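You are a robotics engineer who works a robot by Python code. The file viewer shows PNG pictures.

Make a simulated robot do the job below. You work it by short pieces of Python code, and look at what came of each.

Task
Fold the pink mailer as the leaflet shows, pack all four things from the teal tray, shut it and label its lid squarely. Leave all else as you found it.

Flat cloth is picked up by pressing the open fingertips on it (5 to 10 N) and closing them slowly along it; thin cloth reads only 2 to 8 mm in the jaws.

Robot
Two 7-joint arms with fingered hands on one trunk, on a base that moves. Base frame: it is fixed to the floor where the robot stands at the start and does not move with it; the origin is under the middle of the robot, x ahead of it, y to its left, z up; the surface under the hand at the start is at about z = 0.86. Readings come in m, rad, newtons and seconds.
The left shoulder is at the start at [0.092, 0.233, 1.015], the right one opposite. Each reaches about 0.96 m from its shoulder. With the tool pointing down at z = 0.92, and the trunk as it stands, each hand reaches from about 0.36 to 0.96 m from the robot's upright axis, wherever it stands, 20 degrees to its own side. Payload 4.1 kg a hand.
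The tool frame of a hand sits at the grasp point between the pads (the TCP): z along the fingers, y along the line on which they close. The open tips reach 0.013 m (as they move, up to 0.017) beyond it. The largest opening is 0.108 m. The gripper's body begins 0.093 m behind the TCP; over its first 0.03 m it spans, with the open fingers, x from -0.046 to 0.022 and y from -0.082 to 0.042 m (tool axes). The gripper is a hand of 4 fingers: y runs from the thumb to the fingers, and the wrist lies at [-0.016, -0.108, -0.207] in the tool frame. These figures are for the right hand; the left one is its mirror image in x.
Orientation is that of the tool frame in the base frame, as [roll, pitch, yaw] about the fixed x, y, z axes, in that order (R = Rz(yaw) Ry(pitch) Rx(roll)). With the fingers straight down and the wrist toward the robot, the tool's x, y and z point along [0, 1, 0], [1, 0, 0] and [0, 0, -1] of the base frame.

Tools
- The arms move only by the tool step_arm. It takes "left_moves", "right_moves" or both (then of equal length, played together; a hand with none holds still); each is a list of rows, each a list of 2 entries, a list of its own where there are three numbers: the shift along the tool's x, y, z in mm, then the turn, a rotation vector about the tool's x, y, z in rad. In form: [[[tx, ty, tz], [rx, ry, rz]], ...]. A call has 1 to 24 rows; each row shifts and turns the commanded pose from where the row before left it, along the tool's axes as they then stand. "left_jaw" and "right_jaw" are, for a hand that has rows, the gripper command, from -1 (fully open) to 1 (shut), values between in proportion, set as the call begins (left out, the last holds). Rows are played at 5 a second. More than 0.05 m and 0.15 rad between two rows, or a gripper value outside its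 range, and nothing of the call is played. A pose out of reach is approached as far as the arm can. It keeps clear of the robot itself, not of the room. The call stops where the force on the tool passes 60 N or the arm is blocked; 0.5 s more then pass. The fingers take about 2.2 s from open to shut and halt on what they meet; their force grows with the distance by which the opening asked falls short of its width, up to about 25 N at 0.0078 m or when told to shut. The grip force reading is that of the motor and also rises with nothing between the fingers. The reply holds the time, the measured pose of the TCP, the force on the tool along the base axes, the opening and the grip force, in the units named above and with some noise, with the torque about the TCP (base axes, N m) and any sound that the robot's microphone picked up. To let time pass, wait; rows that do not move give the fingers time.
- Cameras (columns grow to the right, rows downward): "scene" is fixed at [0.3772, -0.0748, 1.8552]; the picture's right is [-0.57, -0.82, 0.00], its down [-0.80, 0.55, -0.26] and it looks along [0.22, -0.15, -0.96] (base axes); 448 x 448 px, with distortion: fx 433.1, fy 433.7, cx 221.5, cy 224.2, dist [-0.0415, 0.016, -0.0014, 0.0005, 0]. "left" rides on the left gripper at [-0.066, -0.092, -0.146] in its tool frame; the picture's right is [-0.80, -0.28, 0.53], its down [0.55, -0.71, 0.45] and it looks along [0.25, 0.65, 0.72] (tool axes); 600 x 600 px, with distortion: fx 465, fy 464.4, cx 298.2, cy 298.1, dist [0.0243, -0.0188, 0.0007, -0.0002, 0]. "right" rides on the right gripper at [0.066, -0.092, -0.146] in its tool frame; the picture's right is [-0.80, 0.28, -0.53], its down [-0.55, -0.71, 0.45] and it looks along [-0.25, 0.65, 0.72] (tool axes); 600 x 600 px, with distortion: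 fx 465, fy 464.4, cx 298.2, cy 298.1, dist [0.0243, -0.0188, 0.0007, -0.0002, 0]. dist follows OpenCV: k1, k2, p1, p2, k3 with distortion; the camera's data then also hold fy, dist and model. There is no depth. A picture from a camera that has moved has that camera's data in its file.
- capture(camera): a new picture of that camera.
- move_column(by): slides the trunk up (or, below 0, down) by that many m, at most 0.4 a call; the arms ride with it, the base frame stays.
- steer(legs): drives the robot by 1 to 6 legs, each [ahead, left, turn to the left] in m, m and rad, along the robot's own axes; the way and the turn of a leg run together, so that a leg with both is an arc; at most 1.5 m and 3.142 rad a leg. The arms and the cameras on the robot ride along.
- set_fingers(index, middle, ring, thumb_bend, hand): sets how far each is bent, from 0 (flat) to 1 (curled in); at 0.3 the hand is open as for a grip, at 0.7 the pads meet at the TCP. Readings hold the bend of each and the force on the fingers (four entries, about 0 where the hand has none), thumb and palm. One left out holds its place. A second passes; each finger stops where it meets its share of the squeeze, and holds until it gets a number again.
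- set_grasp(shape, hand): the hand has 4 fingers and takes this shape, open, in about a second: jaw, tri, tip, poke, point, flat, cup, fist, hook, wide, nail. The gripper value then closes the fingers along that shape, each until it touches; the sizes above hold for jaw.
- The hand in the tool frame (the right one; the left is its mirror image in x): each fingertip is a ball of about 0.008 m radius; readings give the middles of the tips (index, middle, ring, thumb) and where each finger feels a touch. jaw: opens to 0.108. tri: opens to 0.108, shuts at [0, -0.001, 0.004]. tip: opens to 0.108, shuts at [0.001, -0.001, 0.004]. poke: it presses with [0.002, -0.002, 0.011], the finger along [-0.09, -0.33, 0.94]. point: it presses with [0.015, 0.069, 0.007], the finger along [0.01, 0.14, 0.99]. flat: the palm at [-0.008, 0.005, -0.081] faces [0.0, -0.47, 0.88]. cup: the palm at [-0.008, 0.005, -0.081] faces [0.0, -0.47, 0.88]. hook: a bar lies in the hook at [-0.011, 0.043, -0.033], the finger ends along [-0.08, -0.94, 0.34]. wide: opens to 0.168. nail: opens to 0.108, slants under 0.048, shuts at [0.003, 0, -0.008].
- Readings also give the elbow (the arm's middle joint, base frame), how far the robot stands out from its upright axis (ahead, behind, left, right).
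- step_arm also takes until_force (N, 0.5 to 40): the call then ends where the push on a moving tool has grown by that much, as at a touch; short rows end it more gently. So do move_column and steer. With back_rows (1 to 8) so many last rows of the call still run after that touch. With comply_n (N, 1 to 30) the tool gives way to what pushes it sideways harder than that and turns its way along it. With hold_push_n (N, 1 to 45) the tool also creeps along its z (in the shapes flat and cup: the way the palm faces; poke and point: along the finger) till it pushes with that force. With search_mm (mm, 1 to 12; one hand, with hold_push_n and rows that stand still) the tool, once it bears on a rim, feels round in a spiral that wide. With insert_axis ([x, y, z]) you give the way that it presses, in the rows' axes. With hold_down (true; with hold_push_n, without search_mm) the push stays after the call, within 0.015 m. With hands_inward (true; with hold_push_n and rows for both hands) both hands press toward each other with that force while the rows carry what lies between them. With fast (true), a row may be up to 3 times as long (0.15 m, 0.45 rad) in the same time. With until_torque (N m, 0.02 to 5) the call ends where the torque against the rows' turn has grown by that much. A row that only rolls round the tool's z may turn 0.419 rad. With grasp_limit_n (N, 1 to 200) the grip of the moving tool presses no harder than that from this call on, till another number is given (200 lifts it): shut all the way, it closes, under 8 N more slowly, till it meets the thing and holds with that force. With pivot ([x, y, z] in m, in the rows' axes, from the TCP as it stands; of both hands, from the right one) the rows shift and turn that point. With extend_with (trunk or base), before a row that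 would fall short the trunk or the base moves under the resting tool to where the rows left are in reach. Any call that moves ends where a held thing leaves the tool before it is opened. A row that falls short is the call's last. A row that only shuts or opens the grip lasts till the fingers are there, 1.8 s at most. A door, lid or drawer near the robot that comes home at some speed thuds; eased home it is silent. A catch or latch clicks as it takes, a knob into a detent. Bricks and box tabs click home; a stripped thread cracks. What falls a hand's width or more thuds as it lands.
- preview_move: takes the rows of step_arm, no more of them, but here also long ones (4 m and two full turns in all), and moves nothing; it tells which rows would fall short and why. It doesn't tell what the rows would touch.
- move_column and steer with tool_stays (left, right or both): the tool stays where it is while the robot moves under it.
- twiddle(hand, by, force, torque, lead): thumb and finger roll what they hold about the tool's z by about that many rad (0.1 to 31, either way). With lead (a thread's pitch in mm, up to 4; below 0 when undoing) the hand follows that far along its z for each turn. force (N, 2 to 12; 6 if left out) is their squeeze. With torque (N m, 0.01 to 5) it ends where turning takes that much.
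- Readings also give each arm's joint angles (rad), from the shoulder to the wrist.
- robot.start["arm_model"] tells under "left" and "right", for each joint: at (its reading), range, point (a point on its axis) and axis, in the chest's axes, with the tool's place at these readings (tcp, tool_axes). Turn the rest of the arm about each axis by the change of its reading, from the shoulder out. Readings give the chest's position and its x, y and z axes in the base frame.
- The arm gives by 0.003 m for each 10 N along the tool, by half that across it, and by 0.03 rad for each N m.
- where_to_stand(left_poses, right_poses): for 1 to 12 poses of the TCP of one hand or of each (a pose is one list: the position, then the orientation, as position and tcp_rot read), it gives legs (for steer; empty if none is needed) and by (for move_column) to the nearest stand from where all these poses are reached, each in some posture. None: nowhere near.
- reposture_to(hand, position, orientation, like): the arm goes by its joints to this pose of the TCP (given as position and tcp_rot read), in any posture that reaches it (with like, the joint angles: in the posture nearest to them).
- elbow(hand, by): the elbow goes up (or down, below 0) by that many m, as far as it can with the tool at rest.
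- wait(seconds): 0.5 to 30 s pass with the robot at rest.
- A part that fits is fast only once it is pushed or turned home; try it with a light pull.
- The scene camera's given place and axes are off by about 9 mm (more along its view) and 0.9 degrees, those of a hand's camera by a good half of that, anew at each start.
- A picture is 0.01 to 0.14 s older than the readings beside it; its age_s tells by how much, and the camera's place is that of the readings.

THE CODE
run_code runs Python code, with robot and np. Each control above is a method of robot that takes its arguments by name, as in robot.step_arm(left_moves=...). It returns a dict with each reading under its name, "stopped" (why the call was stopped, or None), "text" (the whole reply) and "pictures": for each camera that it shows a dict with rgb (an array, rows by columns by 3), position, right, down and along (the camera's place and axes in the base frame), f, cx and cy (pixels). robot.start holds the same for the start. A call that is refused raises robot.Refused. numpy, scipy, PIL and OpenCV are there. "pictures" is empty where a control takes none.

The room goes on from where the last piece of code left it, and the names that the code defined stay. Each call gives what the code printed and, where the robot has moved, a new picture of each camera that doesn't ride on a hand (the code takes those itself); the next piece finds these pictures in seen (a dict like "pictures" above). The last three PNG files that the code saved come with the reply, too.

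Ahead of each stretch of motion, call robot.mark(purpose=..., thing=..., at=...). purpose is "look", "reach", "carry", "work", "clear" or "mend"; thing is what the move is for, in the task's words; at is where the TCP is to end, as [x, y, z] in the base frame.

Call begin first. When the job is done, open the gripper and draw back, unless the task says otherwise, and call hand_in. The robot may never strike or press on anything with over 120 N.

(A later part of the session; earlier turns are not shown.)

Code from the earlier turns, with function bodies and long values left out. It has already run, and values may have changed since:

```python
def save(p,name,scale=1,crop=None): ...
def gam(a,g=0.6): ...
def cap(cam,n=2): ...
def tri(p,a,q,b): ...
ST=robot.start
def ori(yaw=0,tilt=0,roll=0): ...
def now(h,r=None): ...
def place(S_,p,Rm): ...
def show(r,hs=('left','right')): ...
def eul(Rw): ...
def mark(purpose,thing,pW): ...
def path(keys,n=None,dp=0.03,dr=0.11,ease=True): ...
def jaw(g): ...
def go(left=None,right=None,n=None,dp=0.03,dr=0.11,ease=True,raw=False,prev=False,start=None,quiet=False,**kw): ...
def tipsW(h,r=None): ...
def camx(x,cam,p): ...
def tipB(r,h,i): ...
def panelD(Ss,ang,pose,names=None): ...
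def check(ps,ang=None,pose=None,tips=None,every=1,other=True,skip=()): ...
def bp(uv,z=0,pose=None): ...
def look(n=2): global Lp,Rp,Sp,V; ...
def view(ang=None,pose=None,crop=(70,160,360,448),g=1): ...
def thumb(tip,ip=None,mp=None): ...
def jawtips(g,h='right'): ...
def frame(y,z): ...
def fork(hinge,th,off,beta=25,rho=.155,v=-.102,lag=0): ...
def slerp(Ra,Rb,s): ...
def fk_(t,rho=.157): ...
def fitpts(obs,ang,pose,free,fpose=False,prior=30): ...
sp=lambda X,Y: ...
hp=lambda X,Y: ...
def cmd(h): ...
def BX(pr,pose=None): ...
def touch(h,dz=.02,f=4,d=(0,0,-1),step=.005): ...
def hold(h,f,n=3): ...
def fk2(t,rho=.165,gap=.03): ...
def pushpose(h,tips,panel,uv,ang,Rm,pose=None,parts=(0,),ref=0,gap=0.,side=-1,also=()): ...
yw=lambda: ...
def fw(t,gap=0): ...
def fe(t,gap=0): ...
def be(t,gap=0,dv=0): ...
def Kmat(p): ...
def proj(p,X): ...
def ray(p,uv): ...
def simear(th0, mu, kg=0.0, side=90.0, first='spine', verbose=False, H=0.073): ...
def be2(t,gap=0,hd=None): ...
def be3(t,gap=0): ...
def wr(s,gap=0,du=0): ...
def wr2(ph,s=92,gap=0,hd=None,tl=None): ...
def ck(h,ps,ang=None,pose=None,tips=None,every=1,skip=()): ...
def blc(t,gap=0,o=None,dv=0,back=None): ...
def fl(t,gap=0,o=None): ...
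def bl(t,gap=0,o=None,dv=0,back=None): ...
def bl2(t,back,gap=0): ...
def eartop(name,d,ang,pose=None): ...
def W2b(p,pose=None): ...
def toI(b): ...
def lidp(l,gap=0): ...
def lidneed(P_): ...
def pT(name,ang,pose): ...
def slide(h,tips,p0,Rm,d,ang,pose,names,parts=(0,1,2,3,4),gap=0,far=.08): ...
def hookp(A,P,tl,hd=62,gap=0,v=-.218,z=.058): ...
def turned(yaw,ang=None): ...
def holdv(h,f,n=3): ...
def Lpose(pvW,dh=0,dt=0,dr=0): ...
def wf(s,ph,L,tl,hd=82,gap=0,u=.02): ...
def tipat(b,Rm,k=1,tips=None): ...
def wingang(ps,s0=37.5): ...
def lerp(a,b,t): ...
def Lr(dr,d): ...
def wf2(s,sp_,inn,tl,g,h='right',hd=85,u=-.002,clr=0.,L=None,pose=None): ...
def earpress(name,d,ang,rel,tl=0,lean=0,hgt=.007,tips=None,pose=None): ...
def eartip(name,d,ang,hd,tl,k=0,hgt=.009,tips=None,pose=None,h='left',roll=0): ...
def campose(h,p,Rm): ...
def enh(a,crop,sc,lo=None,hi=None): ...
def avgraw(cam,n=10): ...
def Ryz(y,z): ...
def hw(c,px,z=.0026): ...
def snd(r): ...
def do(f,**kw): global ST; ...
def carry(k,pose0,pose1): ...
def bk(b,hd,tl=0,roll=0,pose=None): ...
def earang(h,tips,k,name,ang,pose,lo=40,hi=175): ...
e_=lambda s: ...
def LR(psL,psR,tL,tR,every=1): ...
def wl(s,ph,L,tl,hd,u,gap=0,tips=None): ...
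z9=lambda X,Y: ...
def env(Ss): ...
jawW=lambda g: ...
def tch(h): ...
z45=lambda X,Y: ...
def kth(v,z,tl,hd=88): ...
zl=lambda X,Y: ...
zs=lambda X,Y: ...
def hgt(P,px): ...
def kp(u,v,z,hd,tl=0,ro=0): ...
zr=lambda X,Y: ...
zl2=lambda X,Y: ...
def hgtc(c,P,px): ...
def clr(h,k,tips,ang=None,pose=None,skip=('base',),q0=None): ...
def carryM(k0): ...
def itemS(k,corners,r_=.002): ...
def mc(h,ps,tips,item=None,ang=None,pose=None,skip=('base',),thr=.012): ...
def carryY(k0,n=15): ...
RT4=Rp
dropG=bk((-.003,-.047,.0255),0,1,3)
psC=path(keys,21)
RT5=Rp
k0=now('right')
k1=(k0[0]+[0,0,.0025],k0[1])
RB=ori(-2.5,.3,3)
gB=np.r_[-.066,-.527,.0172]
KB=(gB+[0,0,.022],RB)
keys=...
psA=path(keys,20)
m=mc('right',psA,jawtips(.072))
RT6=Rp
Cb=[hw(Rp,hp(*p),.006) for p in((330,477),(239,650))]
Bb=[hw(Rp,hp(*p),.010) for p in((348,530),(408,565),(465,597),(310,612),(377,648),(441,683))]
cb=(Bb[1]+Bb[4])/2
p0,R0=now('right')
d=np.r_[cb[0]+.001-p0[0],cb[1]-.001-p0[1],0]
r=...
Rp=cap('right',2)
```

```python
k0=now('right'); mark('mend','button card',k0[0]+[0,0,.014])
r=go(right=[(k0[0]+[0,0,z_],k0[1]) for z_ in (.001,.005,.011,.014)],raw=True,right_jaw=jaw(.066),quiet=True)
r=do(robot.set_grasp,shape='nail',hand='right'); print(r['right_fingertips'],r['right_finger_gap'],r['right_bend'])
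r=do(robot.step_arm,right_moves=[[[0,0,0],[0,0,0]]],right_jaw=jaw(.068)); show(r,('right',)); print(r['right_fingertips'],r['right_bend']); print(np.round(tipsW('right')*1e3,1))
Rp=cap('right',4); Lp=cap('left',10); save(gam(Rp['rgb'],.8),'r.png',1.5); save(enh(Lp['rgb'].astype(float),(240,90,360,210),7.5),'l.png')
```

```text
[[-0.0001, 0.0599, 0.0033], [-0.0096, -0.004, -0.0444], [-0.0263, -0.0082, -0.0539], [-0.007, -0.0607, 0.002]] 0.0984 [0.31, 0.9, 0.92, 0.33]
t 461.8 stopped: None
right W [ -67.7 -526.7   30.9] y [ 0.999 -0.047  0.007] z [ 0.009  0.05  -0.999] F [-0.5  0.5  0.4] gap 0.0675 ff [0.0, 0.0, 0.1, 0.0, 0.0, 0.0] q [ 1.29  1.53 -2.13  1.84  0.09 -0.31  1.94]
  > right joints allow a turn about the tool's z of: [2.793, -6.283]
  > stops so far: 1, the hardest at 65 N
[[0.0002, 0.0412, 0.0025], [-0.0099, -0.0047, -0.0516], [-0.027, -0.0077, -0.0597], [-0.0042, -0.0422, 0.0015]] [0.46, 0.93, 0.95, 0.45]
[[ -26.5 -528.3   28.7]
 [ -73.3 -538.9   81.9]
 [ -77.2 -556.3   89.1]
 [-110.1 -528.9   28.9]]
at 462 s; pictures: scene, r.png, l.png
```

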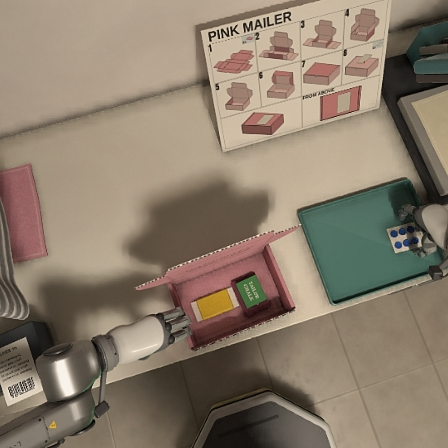

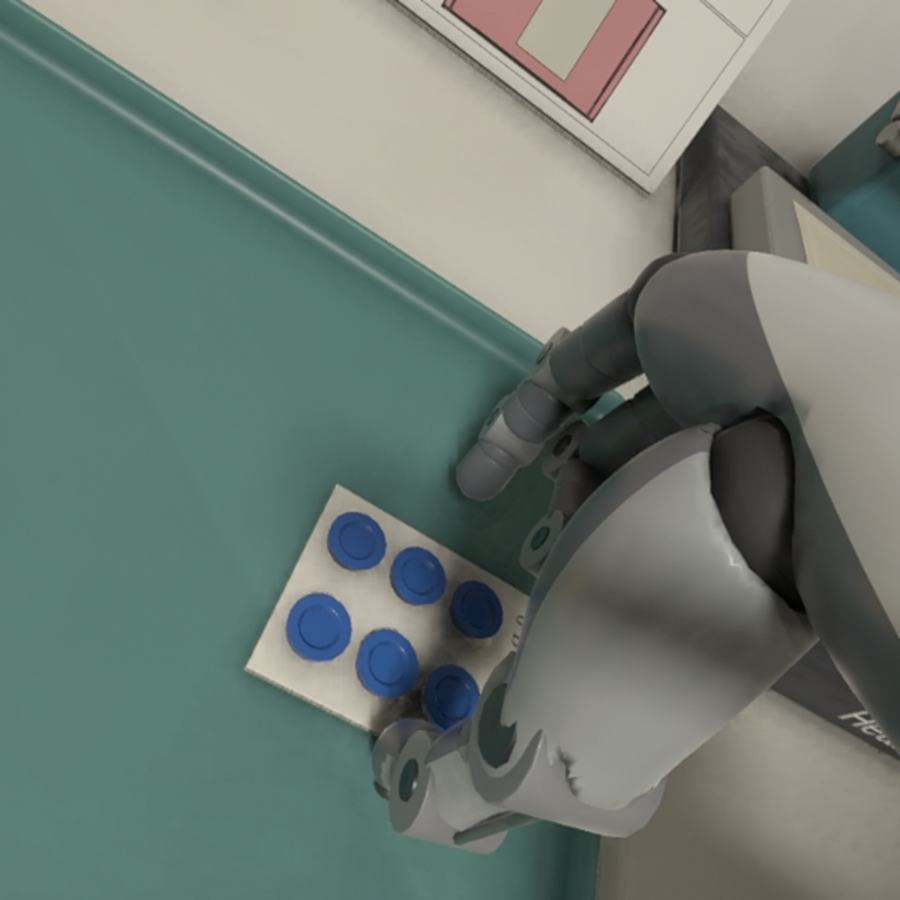

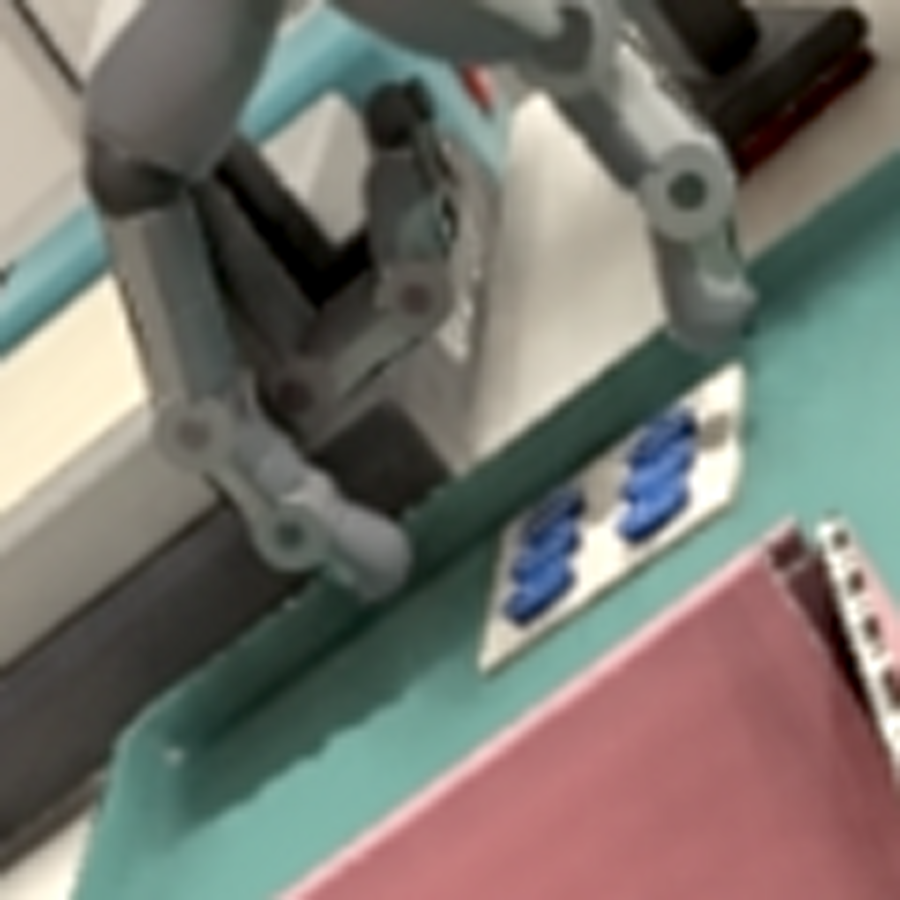

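```python
Bb=[hw(Rp,hp(*p),.0105) for p in((418,576),(386,663))]; print((np.array(Bb)*1e3).round(1))
cb=(Bb[0]+Bb[1])/2; hb_=np.degrees(np.arctan2(*(Bb[0]-Bb[1])[[1,0]])); print(hb_)
Tn=np.array([[.0005,.034,0],[-.003,-.035,0]]); 
RN=ori(hb_-2.8,.6,0); gN=np.r_[cb[:2],.0135]-RN@Tn.mean(0); print(gN)
r=go(right=[(gN+[0,0,.015],RN),(gN+[0,0,.0125],RN),(gN+[0,0,.011],RN)],raw=True,right_jaw=jaw(.053)); print(r['right_fingertips'],np.round(tipsW('right')[[0,3]]*1e3,1))
Rp=cap('right',4); Lp=cap('left',10); save(gam(Rp['rgb'],.8),'r.png',1.5); save(enh(Lp['rgb'].astype(float),(260,115,350,205),10),'l.png')
```

```text
[[ -58.2 -525.6   10.5]
 [ -86.1 -524.    10.5]]
-3.3504713759396143
[-0.0715 -0.5236  0.0135]
t 462.9 stopped: None
right W [ -73.8 -524.9   24.7] y [ 0.995 -0.104  0.008] z [ 0.007 -0.002 -1.   ] F [-0.1  0.1  0.2] gap 0.0552 ff [0.0, 0.0, 0.1, 0.1, 0.0, 0.0] q [ 1.31  1.51 -2.16  1.89  0.11 -0.44  1.95]
  > right joints allow a turn about the tool's z of: [1.92, -6.283]
  > stops so far: 1, the hardest at 65 N
[[0.0002, 0.0329, -0.0045], [-0.0088, -0.0043, -0.0512], [-0.0269, -0.0073, -0.0606], [-0.0032, -0.0353, -0.0038]] [[ -41.1 -528.2   29.4]
 [-109.3 -524.4   28.2]]
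at 463 s; pictures: scene, r.png, l.png
```

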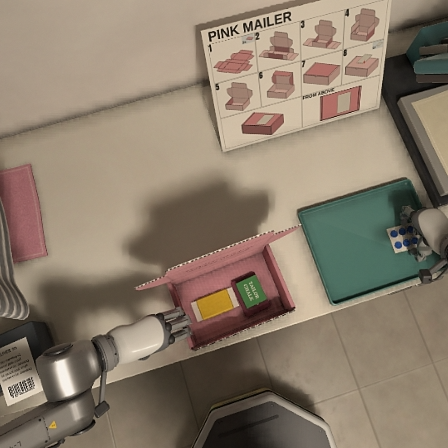

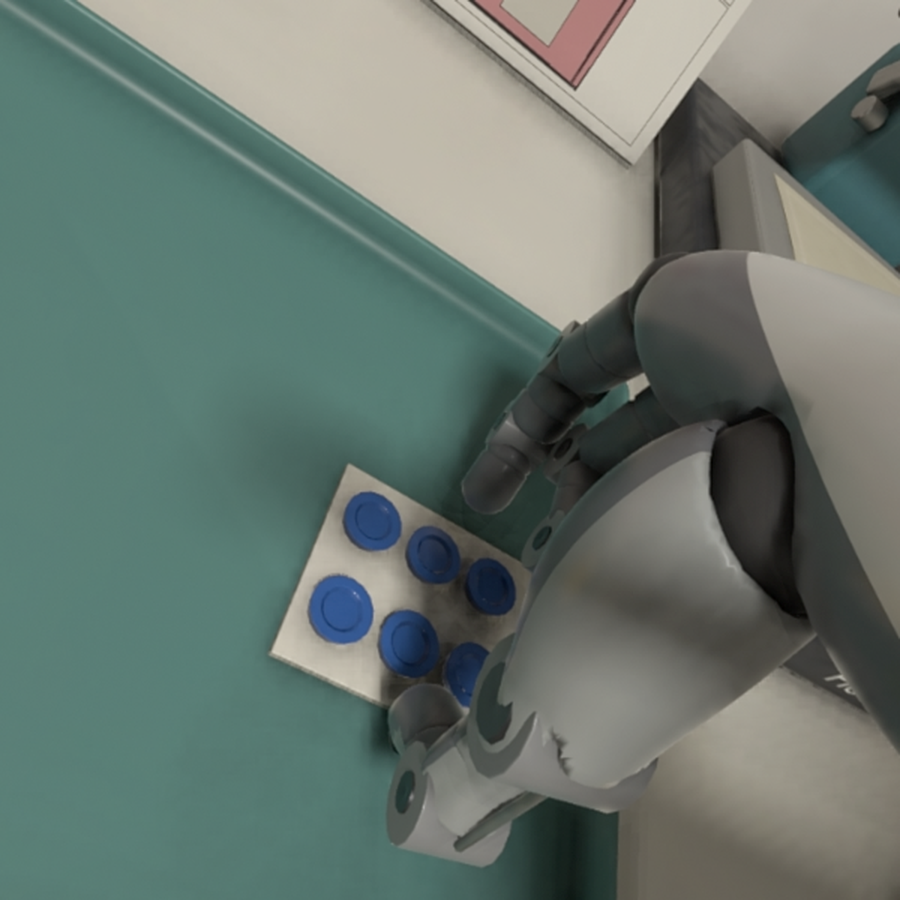

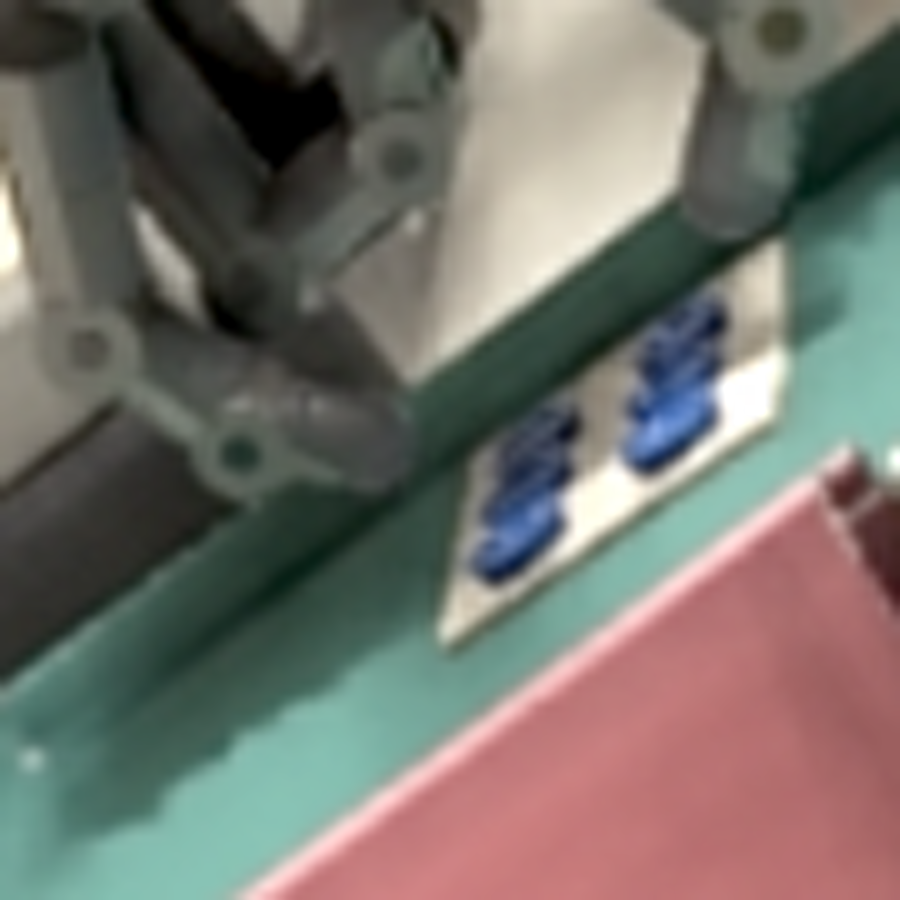

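```python
Bb=np.array([hw(Rp,hp(*p),.0105) for p in((433,555),(408,643))]); t_=tipsW('right')[[0,3]]; d=(Bb.mean(0)-t_.mean(0))*[1,1,0]; print((Bb*1e3).round(1),(d*1e3).round(1))
p0,R0=now('right'); RN=ori(hb_-2.8,0,0)
ps=[(p0+d+[0,0,-.007],RN)]+[(p0+d+[0,0,-.007-.003*i],RN) for i in range(1,6)]
r=go(right=ps,raw=True,until_force=2.5); print(np.round(tipsW('right')[[0,3]]*1e3,1),r['right_fingertips'],r.get('right_touch'))
if tipsW('right')[[0,3],2].min()<.0162:
    r=do(robot.step_arm,right_moves=[[[0,0,0],[0,0,0]]]*4,right_jaw=1,grasp_limit_n=4,hold_push_n=3); show(r,('right',))
    print(np.round(tipsW('right')[[0,3]]*1e3,1),r['right_fingertips'],r.get('right_touch'),r['right_grasp_force'])
Rp=cap('right',4); Lp=cap('left',10); save(gam(Rp['rgb'],.8),'r.png',1.5); save(enh(Lp['rgb'].astype(float),(270,120,360,210),10),'l.png')
```

```text
[[ -58.6 -523.9   10.5]
 [ -86.1 -522.4   10.5]] [ 2.8  3.1 -0. ]
t 464.9 stopped: stopped in row 6 (right hand): the force on the tool changed by as much as was asked; the commanded pose now lies on the row's line, as far along as the tool got
right W [ -70.4 -520.7    9. ] y [ 0.994 -0.109 -0.001] z [-0.001  0.    -1.   ] F [0.9 0.3 0.6] gap 0.054 ff [0.4, 0.1, 0.0, 0.1, 0.1, 0.1] q [ 1.26  1.48 -2.13  1.86  0.1  -0.45  1.97]
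  > right joints allow a turn about the tool's z of: [2.094, -6.283]
  > stops so far: 1, the hardest at 65 N
  > stopped in row 6 (right hand): the force on the tool changed by as much as was asked; the commanded pose now lies on the row's line, as far along as the tool got
[[ -36.4 -524.4   14.1]
 [-104.9 -518.7   15.1]] [[0.0001, 0.0342, -0.0051], [-0.0101, -0.004, -0.0511], [-0.0272, -0.0078, -0.0604], [-0.0017, -0.0345, -0.0061]] [[0.0034, 0.0328, 0.0037], None, None, None]
t 467.1 stopped: None
right W [ -70.2 -520.5    8.9] y [ 0.994 -0.111 -0.001] z [-0.001 -0.002 -1.   ] F [ 0.1 -0.1  3. ] gap 0.0389 ff [4.5, 0.0, 0.1, 0.1, 3.9, 0.0] q [ 1.26  1.48 -2.13  1.86  0.1  -0.45  1.97]
  > right joints allow a turn about the tool's z of: [2.094, -6.283]
  > stops so far: 1, the hardest at 65 N
[[ -43.7 -522.4   16.9]
 [ -98.2 -518.1   18.5]] [[0.001, 0.0265, -0.008], [-0.0097, -0.0038, -0.0586], [-0.0268, -0.006, -0.0671], [-0.0008, -0.0281, -0.0096]] [[-0.0015, 0.0223, -0.0013], None, None, [-0.0044, -0.0227, -0.0008]] 3.5
at 467 s; pictures: scene, r.png, l.png
```

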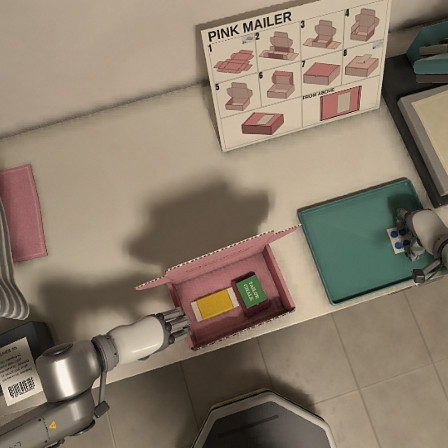

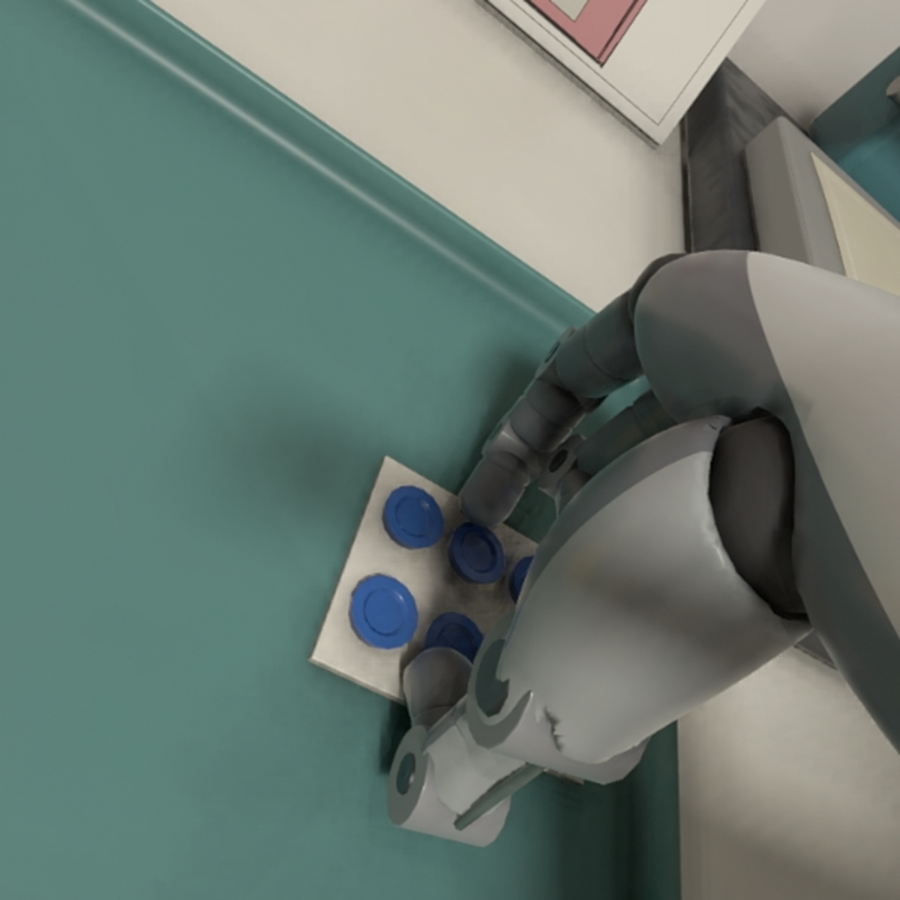

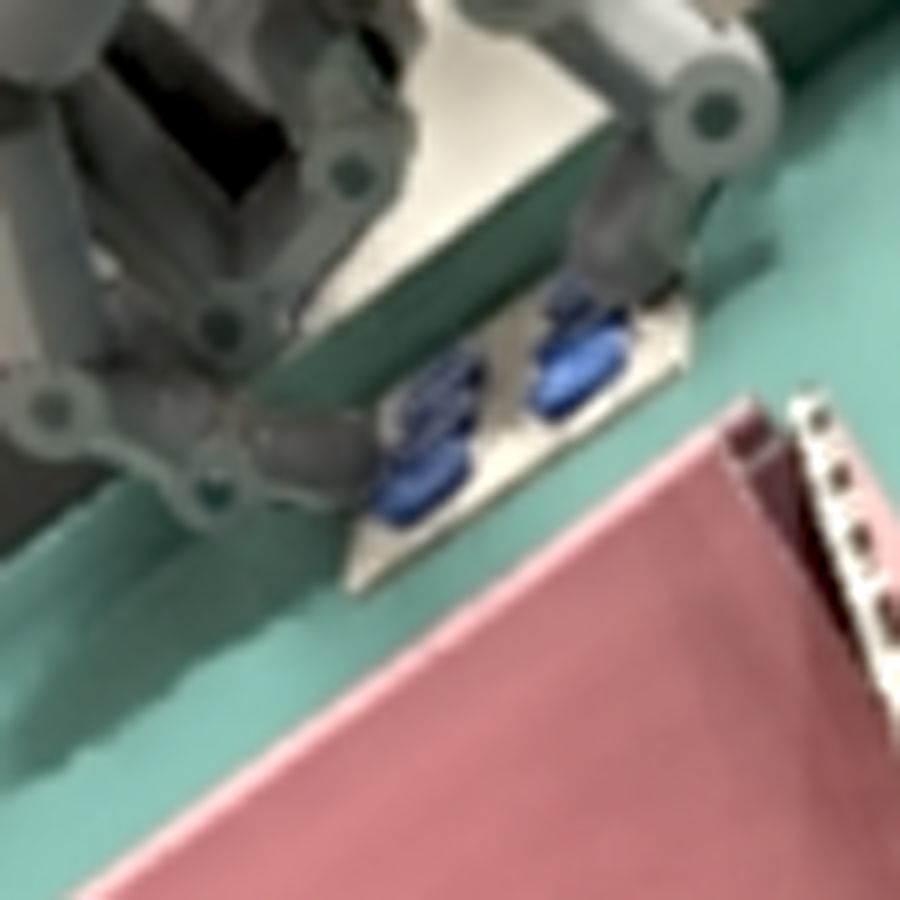

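```python
p0,R0=now('right'); RN=ori(hb_-2.8,1.0,0)
r=go(right=[(p0+[.0005,-.001,.0005],RN)]*2,raw=True,right_jaw=jaw(.0475)); print(r['right_fingertips'],r.get('right_touch'),np.round(tipsW('right')[[0,3]]*1e3,1))
r=do(robot.step_arm,right_moves=[[[0,0,0],[0,0,0]]]*4,hold_push_n=4); show(r,('right',)); print(r['right_fingertips'],r.get('right_touch'),np.round(tipsW('right')[[0,3]]*1e3,1))
Rp=cap('right',4); Lp=cap('left',10); save(gam(Rp['rgb'],.8),'r.png',1.5); save(enh(Lp['rgb'].astype(float),(270,120,360,210),10),'l.png')
```

```text
t 467.9 stopped: None
right W [ -70.8 -520.5    8.7] y [ 0.994 -0.11   0.015] z [ 0.014 -0.004 -1.   ] F [ 0.5 -1.  -0.1] gap 0.0424 ff [0.0, 0.0, 0.1, 0.0, 0.0, 0.0] q [ 1.23  1.48 -2.1   1.87  0.07 -0.46  1.99]
  > right joints allow a turn about the tool's z of: [1.92, -6.283]
  > stops so far: 1, the hardest at 65 N
[[0.0008, 0.0275, -0.0077], [-0.0097, -0.0038, -0.0586], [-0.0268, -0.006, -0.0671], [-0.0004, -0.0309, -0.0084]] None [[ -43.5 -522.8   16.8]
 [-101.6 -517.5   16.6]]
t 469.1 stopped: None
right W [ -71.4 -519.4    7.5] y [ 0.994 -0.11   0.014] z [ 0.013 -0.003 -1.   ] F [-0.7  1.   3.9] gap 0.0478 ff [0.0, 0.1, 0.0, 0.0, 4.4, 0.0] q [ 1.23  1.48 -2.1   1.86  0.07 -0.46  1.99]
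  > right joints allow a turn about the tool's z of: [1.92, -6.283]
  > stops so far: 1, the hardest at 65 N
[[-0.0001, 0.0306, -0.0076], [-0.0089, -0.0042, -0.0576], [-0.0273, -0.0068, -0.0648], [-0.0022, -0.0321, -0.0093]] [None, None, None, [0.0032, -0.0296, 0.0006]] [[ -41.1 -522.8   15.5]
 [-103.7 -518.    16.4]]
at 469 s; pictures: scene, r.png, l.png
```

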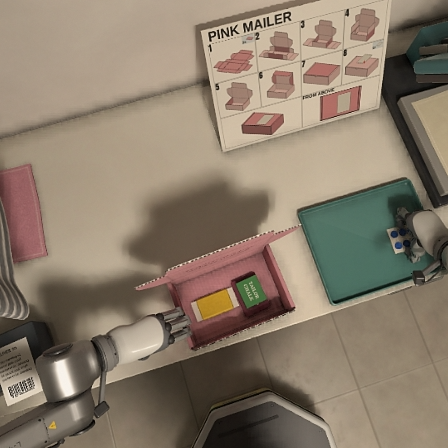

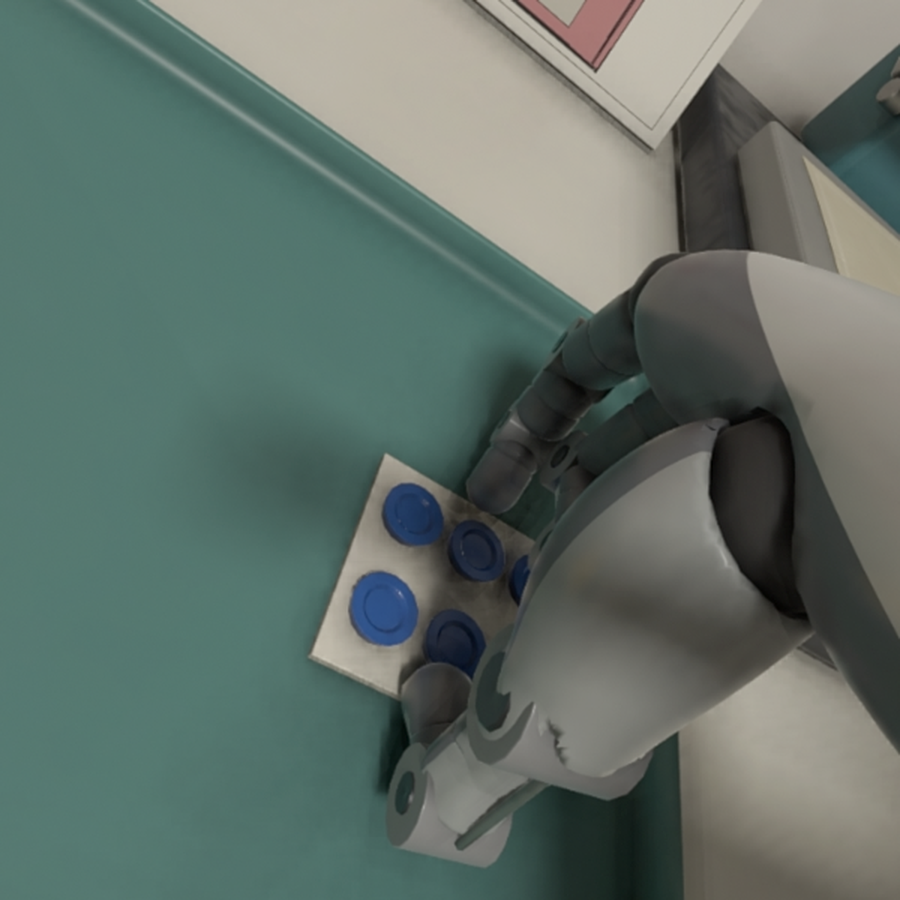

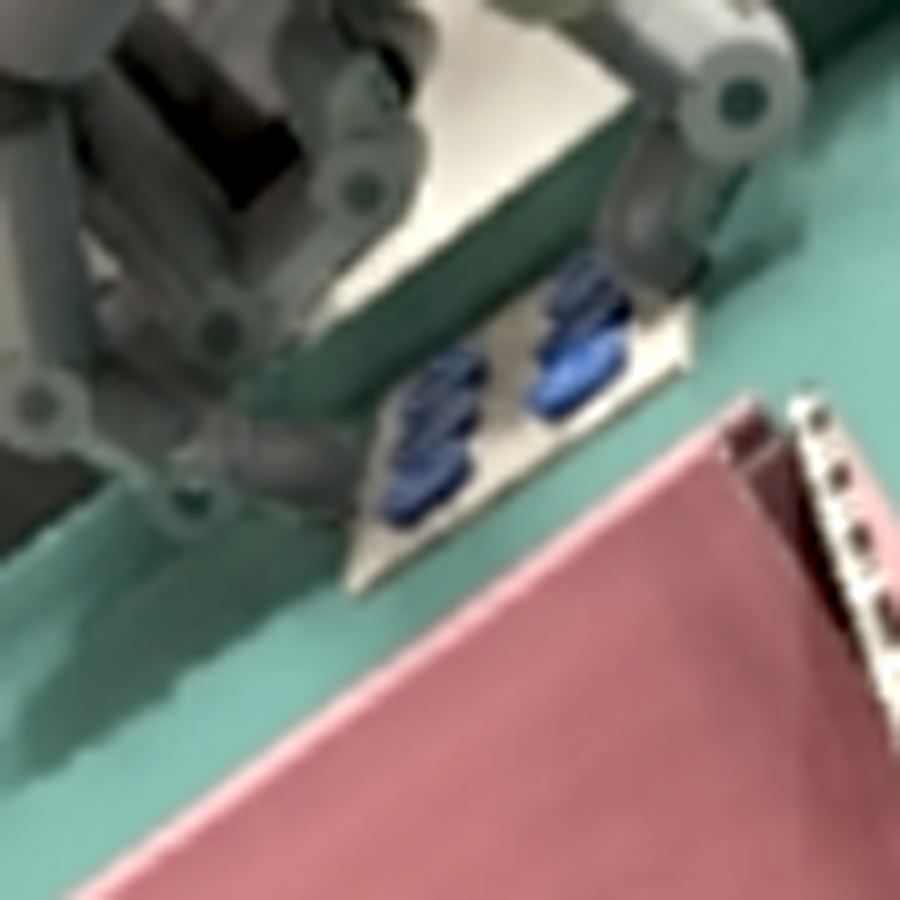

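```python
Bb=np.array([hw(Rp,hp(*p),.0105) for p in((476,550),(455,640))]); t_=tipsW('right')[[0,3]]; print((Bb*1e3).round(1),((Bb-t_)*1e3).round(1))
p0,R0=now('right'); RN=ori(hb_-2.0,.6,0)
c0=cmd('right')
r=go(right=[(p0+[0,0,.001],RN),(p0+[0,-.004,.001],RN)],raw=True,start={'right':c0},quiet=True)
r=do(robot.step_arm,right_moves=[[[0,0,0],[0,0,0]]]*4,hold_push_n=5); print(r.get('right_touch'),np.round(tipsW('right')[[0,3]]*1e3,1),r['right_finger forces'])
r=do(robot.step_arm,right_moves=[[[0,0,0],[0,0,0]]]*4,right_jaw=1,grasp_limit_n=4,hold_push_n=5); show(r,('right',))
print(np.round(tipsW('right')[[0,3]]*1e3,1),r['right_fingertips'],r.get('right_touch'),r['right_grasp_force'])
Rp=cap('right',4); Lp=cap('left',10); save(gam(Rp['rgb'],.8),'r.png',1.5); save(enh(Lp['rgb'].astype(float),(270,120,360,210),10),'l.png')
```

```text
[[ -59.2 -522.8   10.5]
 [ -85.8 -521.2   10.5]] [[-18.1   0.1  -5. ]
 [ 17.9  -3.2  -5.9]]
[None, None, None, [0.0023, -0.0282, 0.0006]] [[ -40.5 -527.    15.8]
 [-103.8 -522.5   16.6]] [0.1, 0.1, 0.0, 0.0, 4.6, 0.1]
t 472.2 stopped: None
right W [ -70.6 -523.3    7.4] y [ 0.995 -0.095  0.015] z [ 0.015  0.009 -1.   ] F [-1.4 -0.2  6.9] gap 0.0389 ff [4.8, 0.1, 0.0, 0.1, 4.5, 0.0] q [ 1.22  1.49 -2.09  1.84  0.05 -0.42  1.98]
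  > right joints allow a turn about the tool's z of: [2.094, -6.283]
  > stops so far: 1, the hardest at 65 N
[[ -45.7 -525.3   15.7]
 [-100.5 -522.2   16.3]] [[0.0005, 0.0251, -0.0079], [-0.0089, -0.0042, -0.0576], [-0.0273, -0.0068, -0.0648], [-0.0016, -0.0297, -0.0094]] [[0.0015, 0.0235, -0.0015], None, None, [0.001, -0.0237, -0.0026]] 3.5
at 472 s; pictures: scene, r.png, l.png
```

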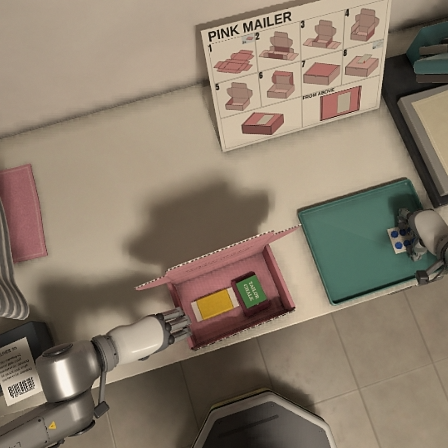

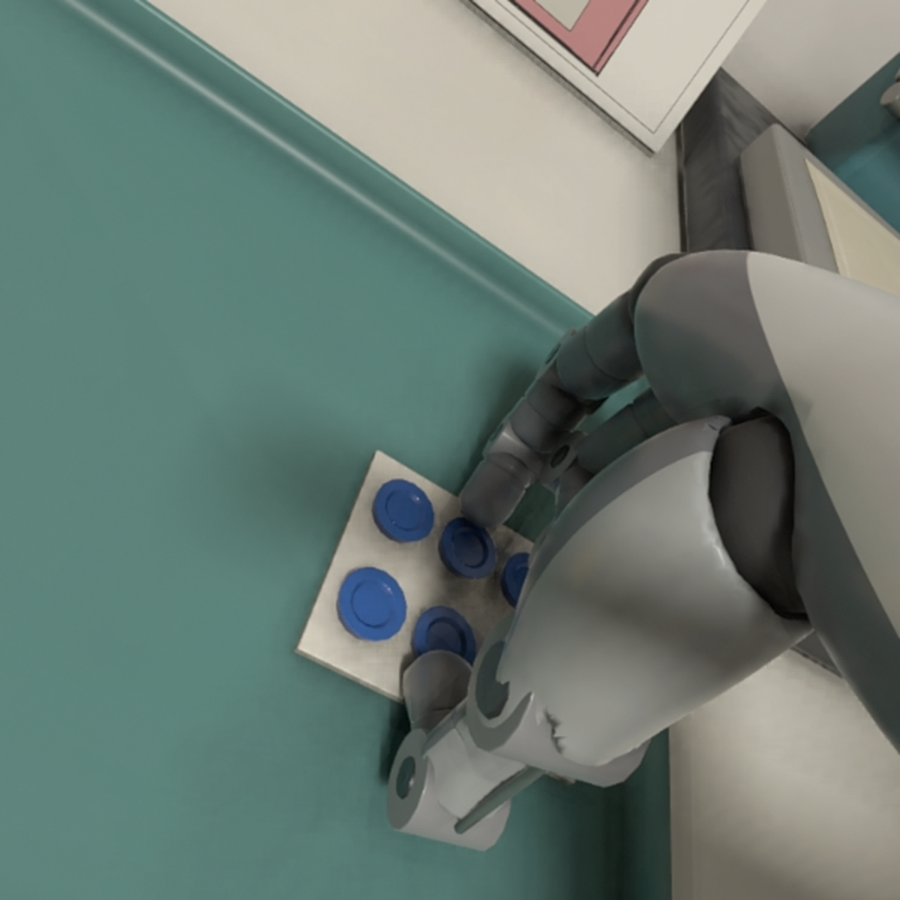

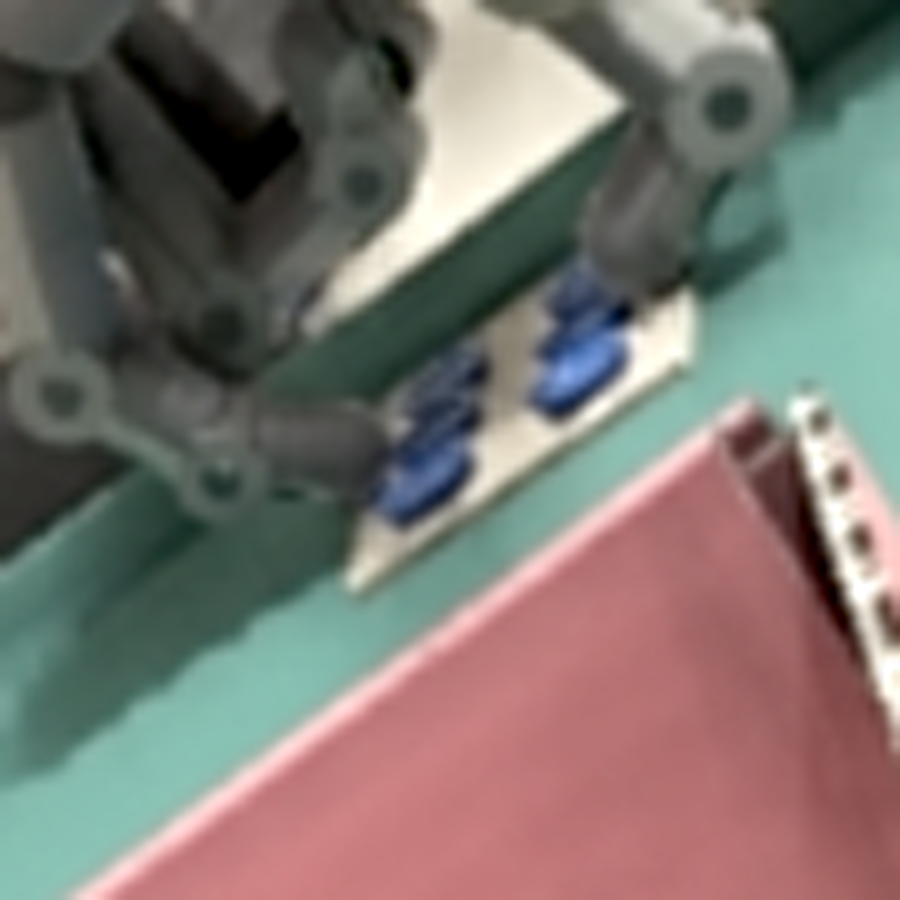

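```python
c0=cmd('right'); p0,R0=now('right'); mark('carry','button card',bp((-.002,.032),.025))
r=go(right=[(p0+[0,0,z_],c0[1]) for z_ in (.002,.008,.014)],raw=True,start={'right':c0})
print(np.round(tipsW('right')[[0,3]]*1e3,1),r['right_fingertips'],r.get('right_touch'),r['right_grasp_force'])
Rp=cap('right',1); Lp=cap('left',2); save(gam(Rp['rgb'],.8),'r.png',1.5); save(enh(Lp['rgb'].astype(float),(270,110,360,200),10),'l.png')
```

```text
t 473.2 stopped: None
right W [ -70.8 -523.8   21.7] y [ 0.995 -0.095  0.014] z [ 0.014  0.009 -1.   ] F [-0.4  0.5 -0.8] gap 0.0373 ff [4.2, 0.0, 0.1, 0.1, 4.2, 0.0] q [ 1.26  1.51 -2.11  1.88  0.1  -0.43  1.94]
  > right joints allow a turn about the tool's z of: [2.094, -6.283]
  > stops so far: 1, the hardest at 65 N
[[ -45.9 -525.7   29.9]
 [ -99.4 -522.7   30.4]] [[0.0005, 0.0251, -0.0079], [-0.0094, -0.0043, -0.0602], [-0.0269, -0.0058, -0.0674], [-0.0015, -0.0284, -0.0091]] [[-0.004, 0.0234, 0.0007], None, None, [-0.0064, -0.0229, -0.0005]] 3.9
at 473 s; pictures: scene, r.png, l.png
```

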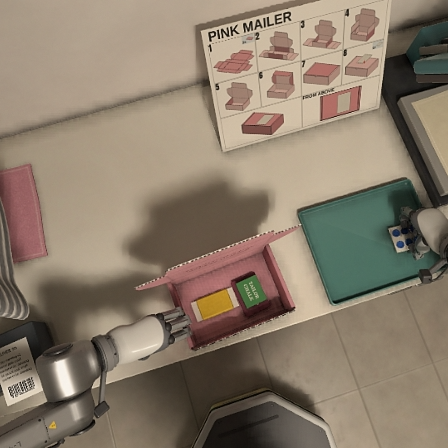

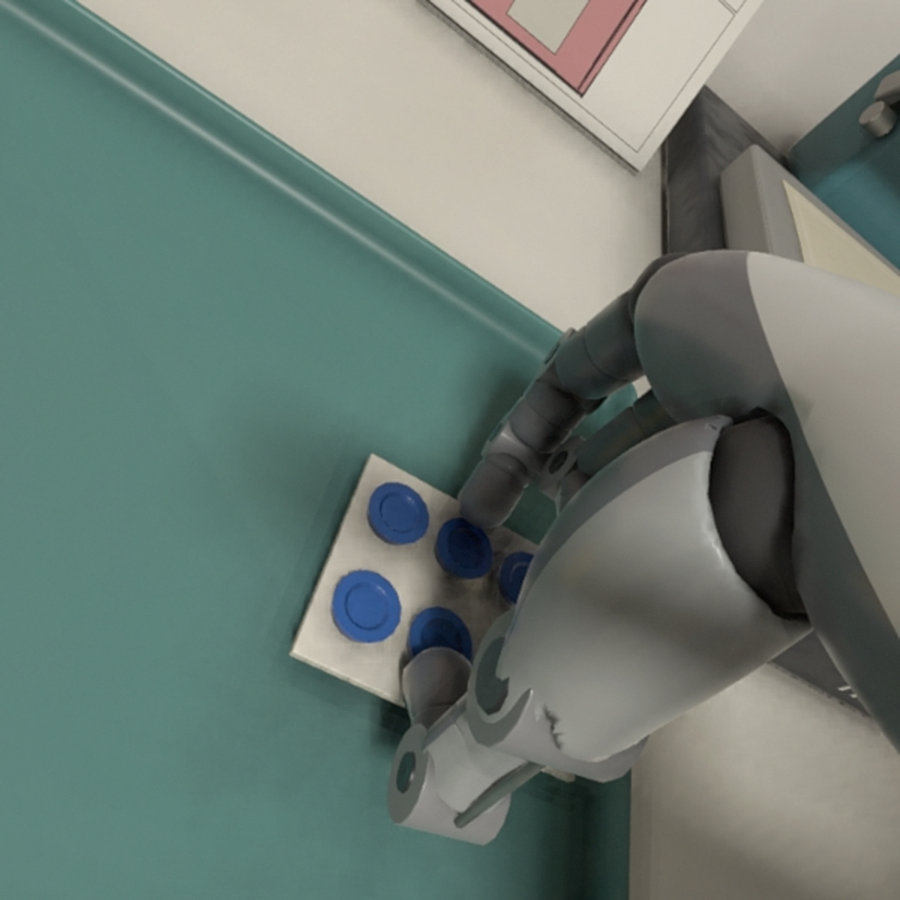

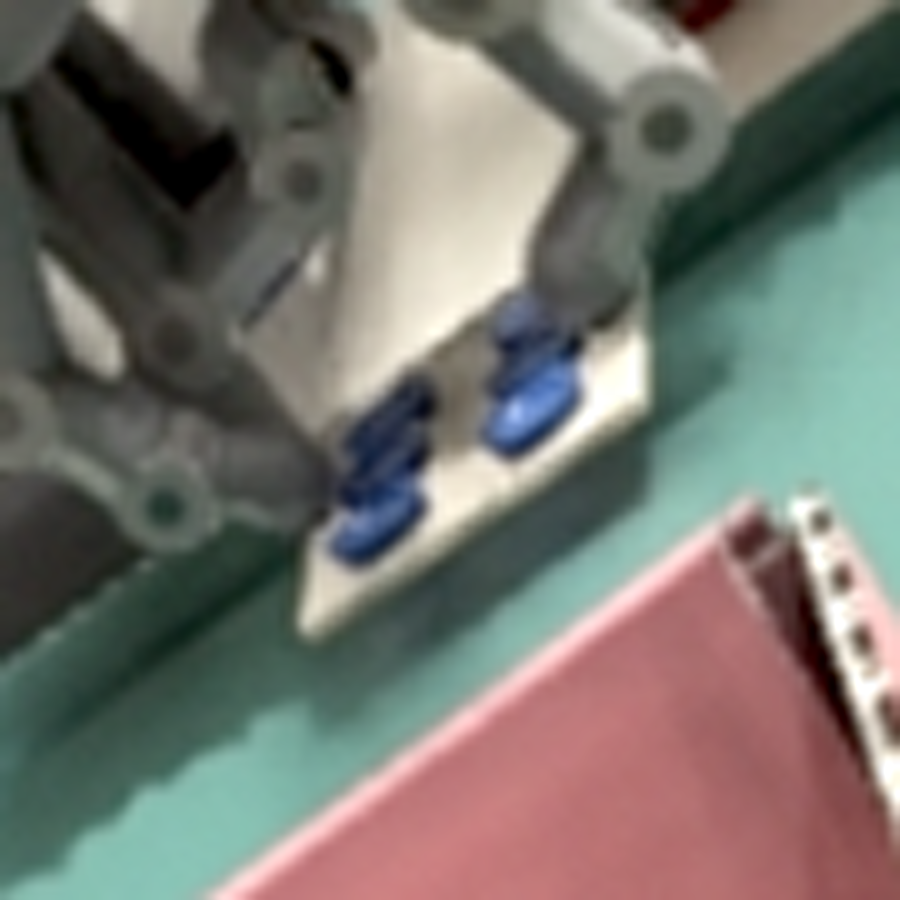

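```python
k0=now('right'); itB=itemS(k0,[(-.099,-.488,.018),(-.040,-.491,.018),(-.044,-.571,.018),(-.103,-.568,.018)])
dropB=bk((-.002,.036,.0195),-2,1.5,0)
keys=[k0,(k0[0]+[-.001,.008,.024],k0[1]),kp(-.085,-.42,.085,-4,3,0),kp(-.098,-.28,.106,-1,5,0),bk((-.013,-.10,.104),-2,5,0),bk((-.006,-.01,.08),-2,4,0),bk((-.003,.031,.044),-2,2,0),dropB]
psC=path(keys,20); m=mc('right',psC,ST['right_fingertips'],itB); print((np.array([W2b(p) for p in place(itB,*dropB)[::8,:3]])*1e3).round(1),np.linalg.norm(np.diff([p[0] for p in psC],axis=0),axis=1).max())
if m>.004:
    r=go(right=psC,raw=True); print(r['right_fingertips'],r.get('right_touch'))
    look(2); view()
```

```text
17 hand:front 12
[[-32.2  70.   15.1]
 [ 26.8  70.5  15.8]
 [ 27.6  -9.6  16.6]
 [-31.5 -10.1  15.9]] 0.03334776135591392
t 477.6 stopped: None
right W [-90.3 -57.2  16.3] y [0.999 0.041 0.02 ] z [ 0.02  -0.008 -1.   ] F [ 0.2 -0.1  1.8] gap 0.0378 ff [5.1, 0.1, 0.0, 0.0, 5.4, 0.0] q [ 1.43  0.58 -1.95  2.06  0.48 -1.29  2.15]
  > right joints allow a turn about the tool's z of: [0.873, -4.014]
  > stops so far: 1, the hardest at 65 N
[[0.0005, 0.0251, -0.0079], [-0.0094, -0.0043, -0.0602], [-0.0269, -0.0058, -0.0674], [-0.0015, -0.0284, -0.0091]] [[-0.0026, 0.0229, -0.0006], None, None, [-0.0049, -0.0235, -0.0012]]
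at 478 s; pictures: scene, l.png, r.png, s.png
```

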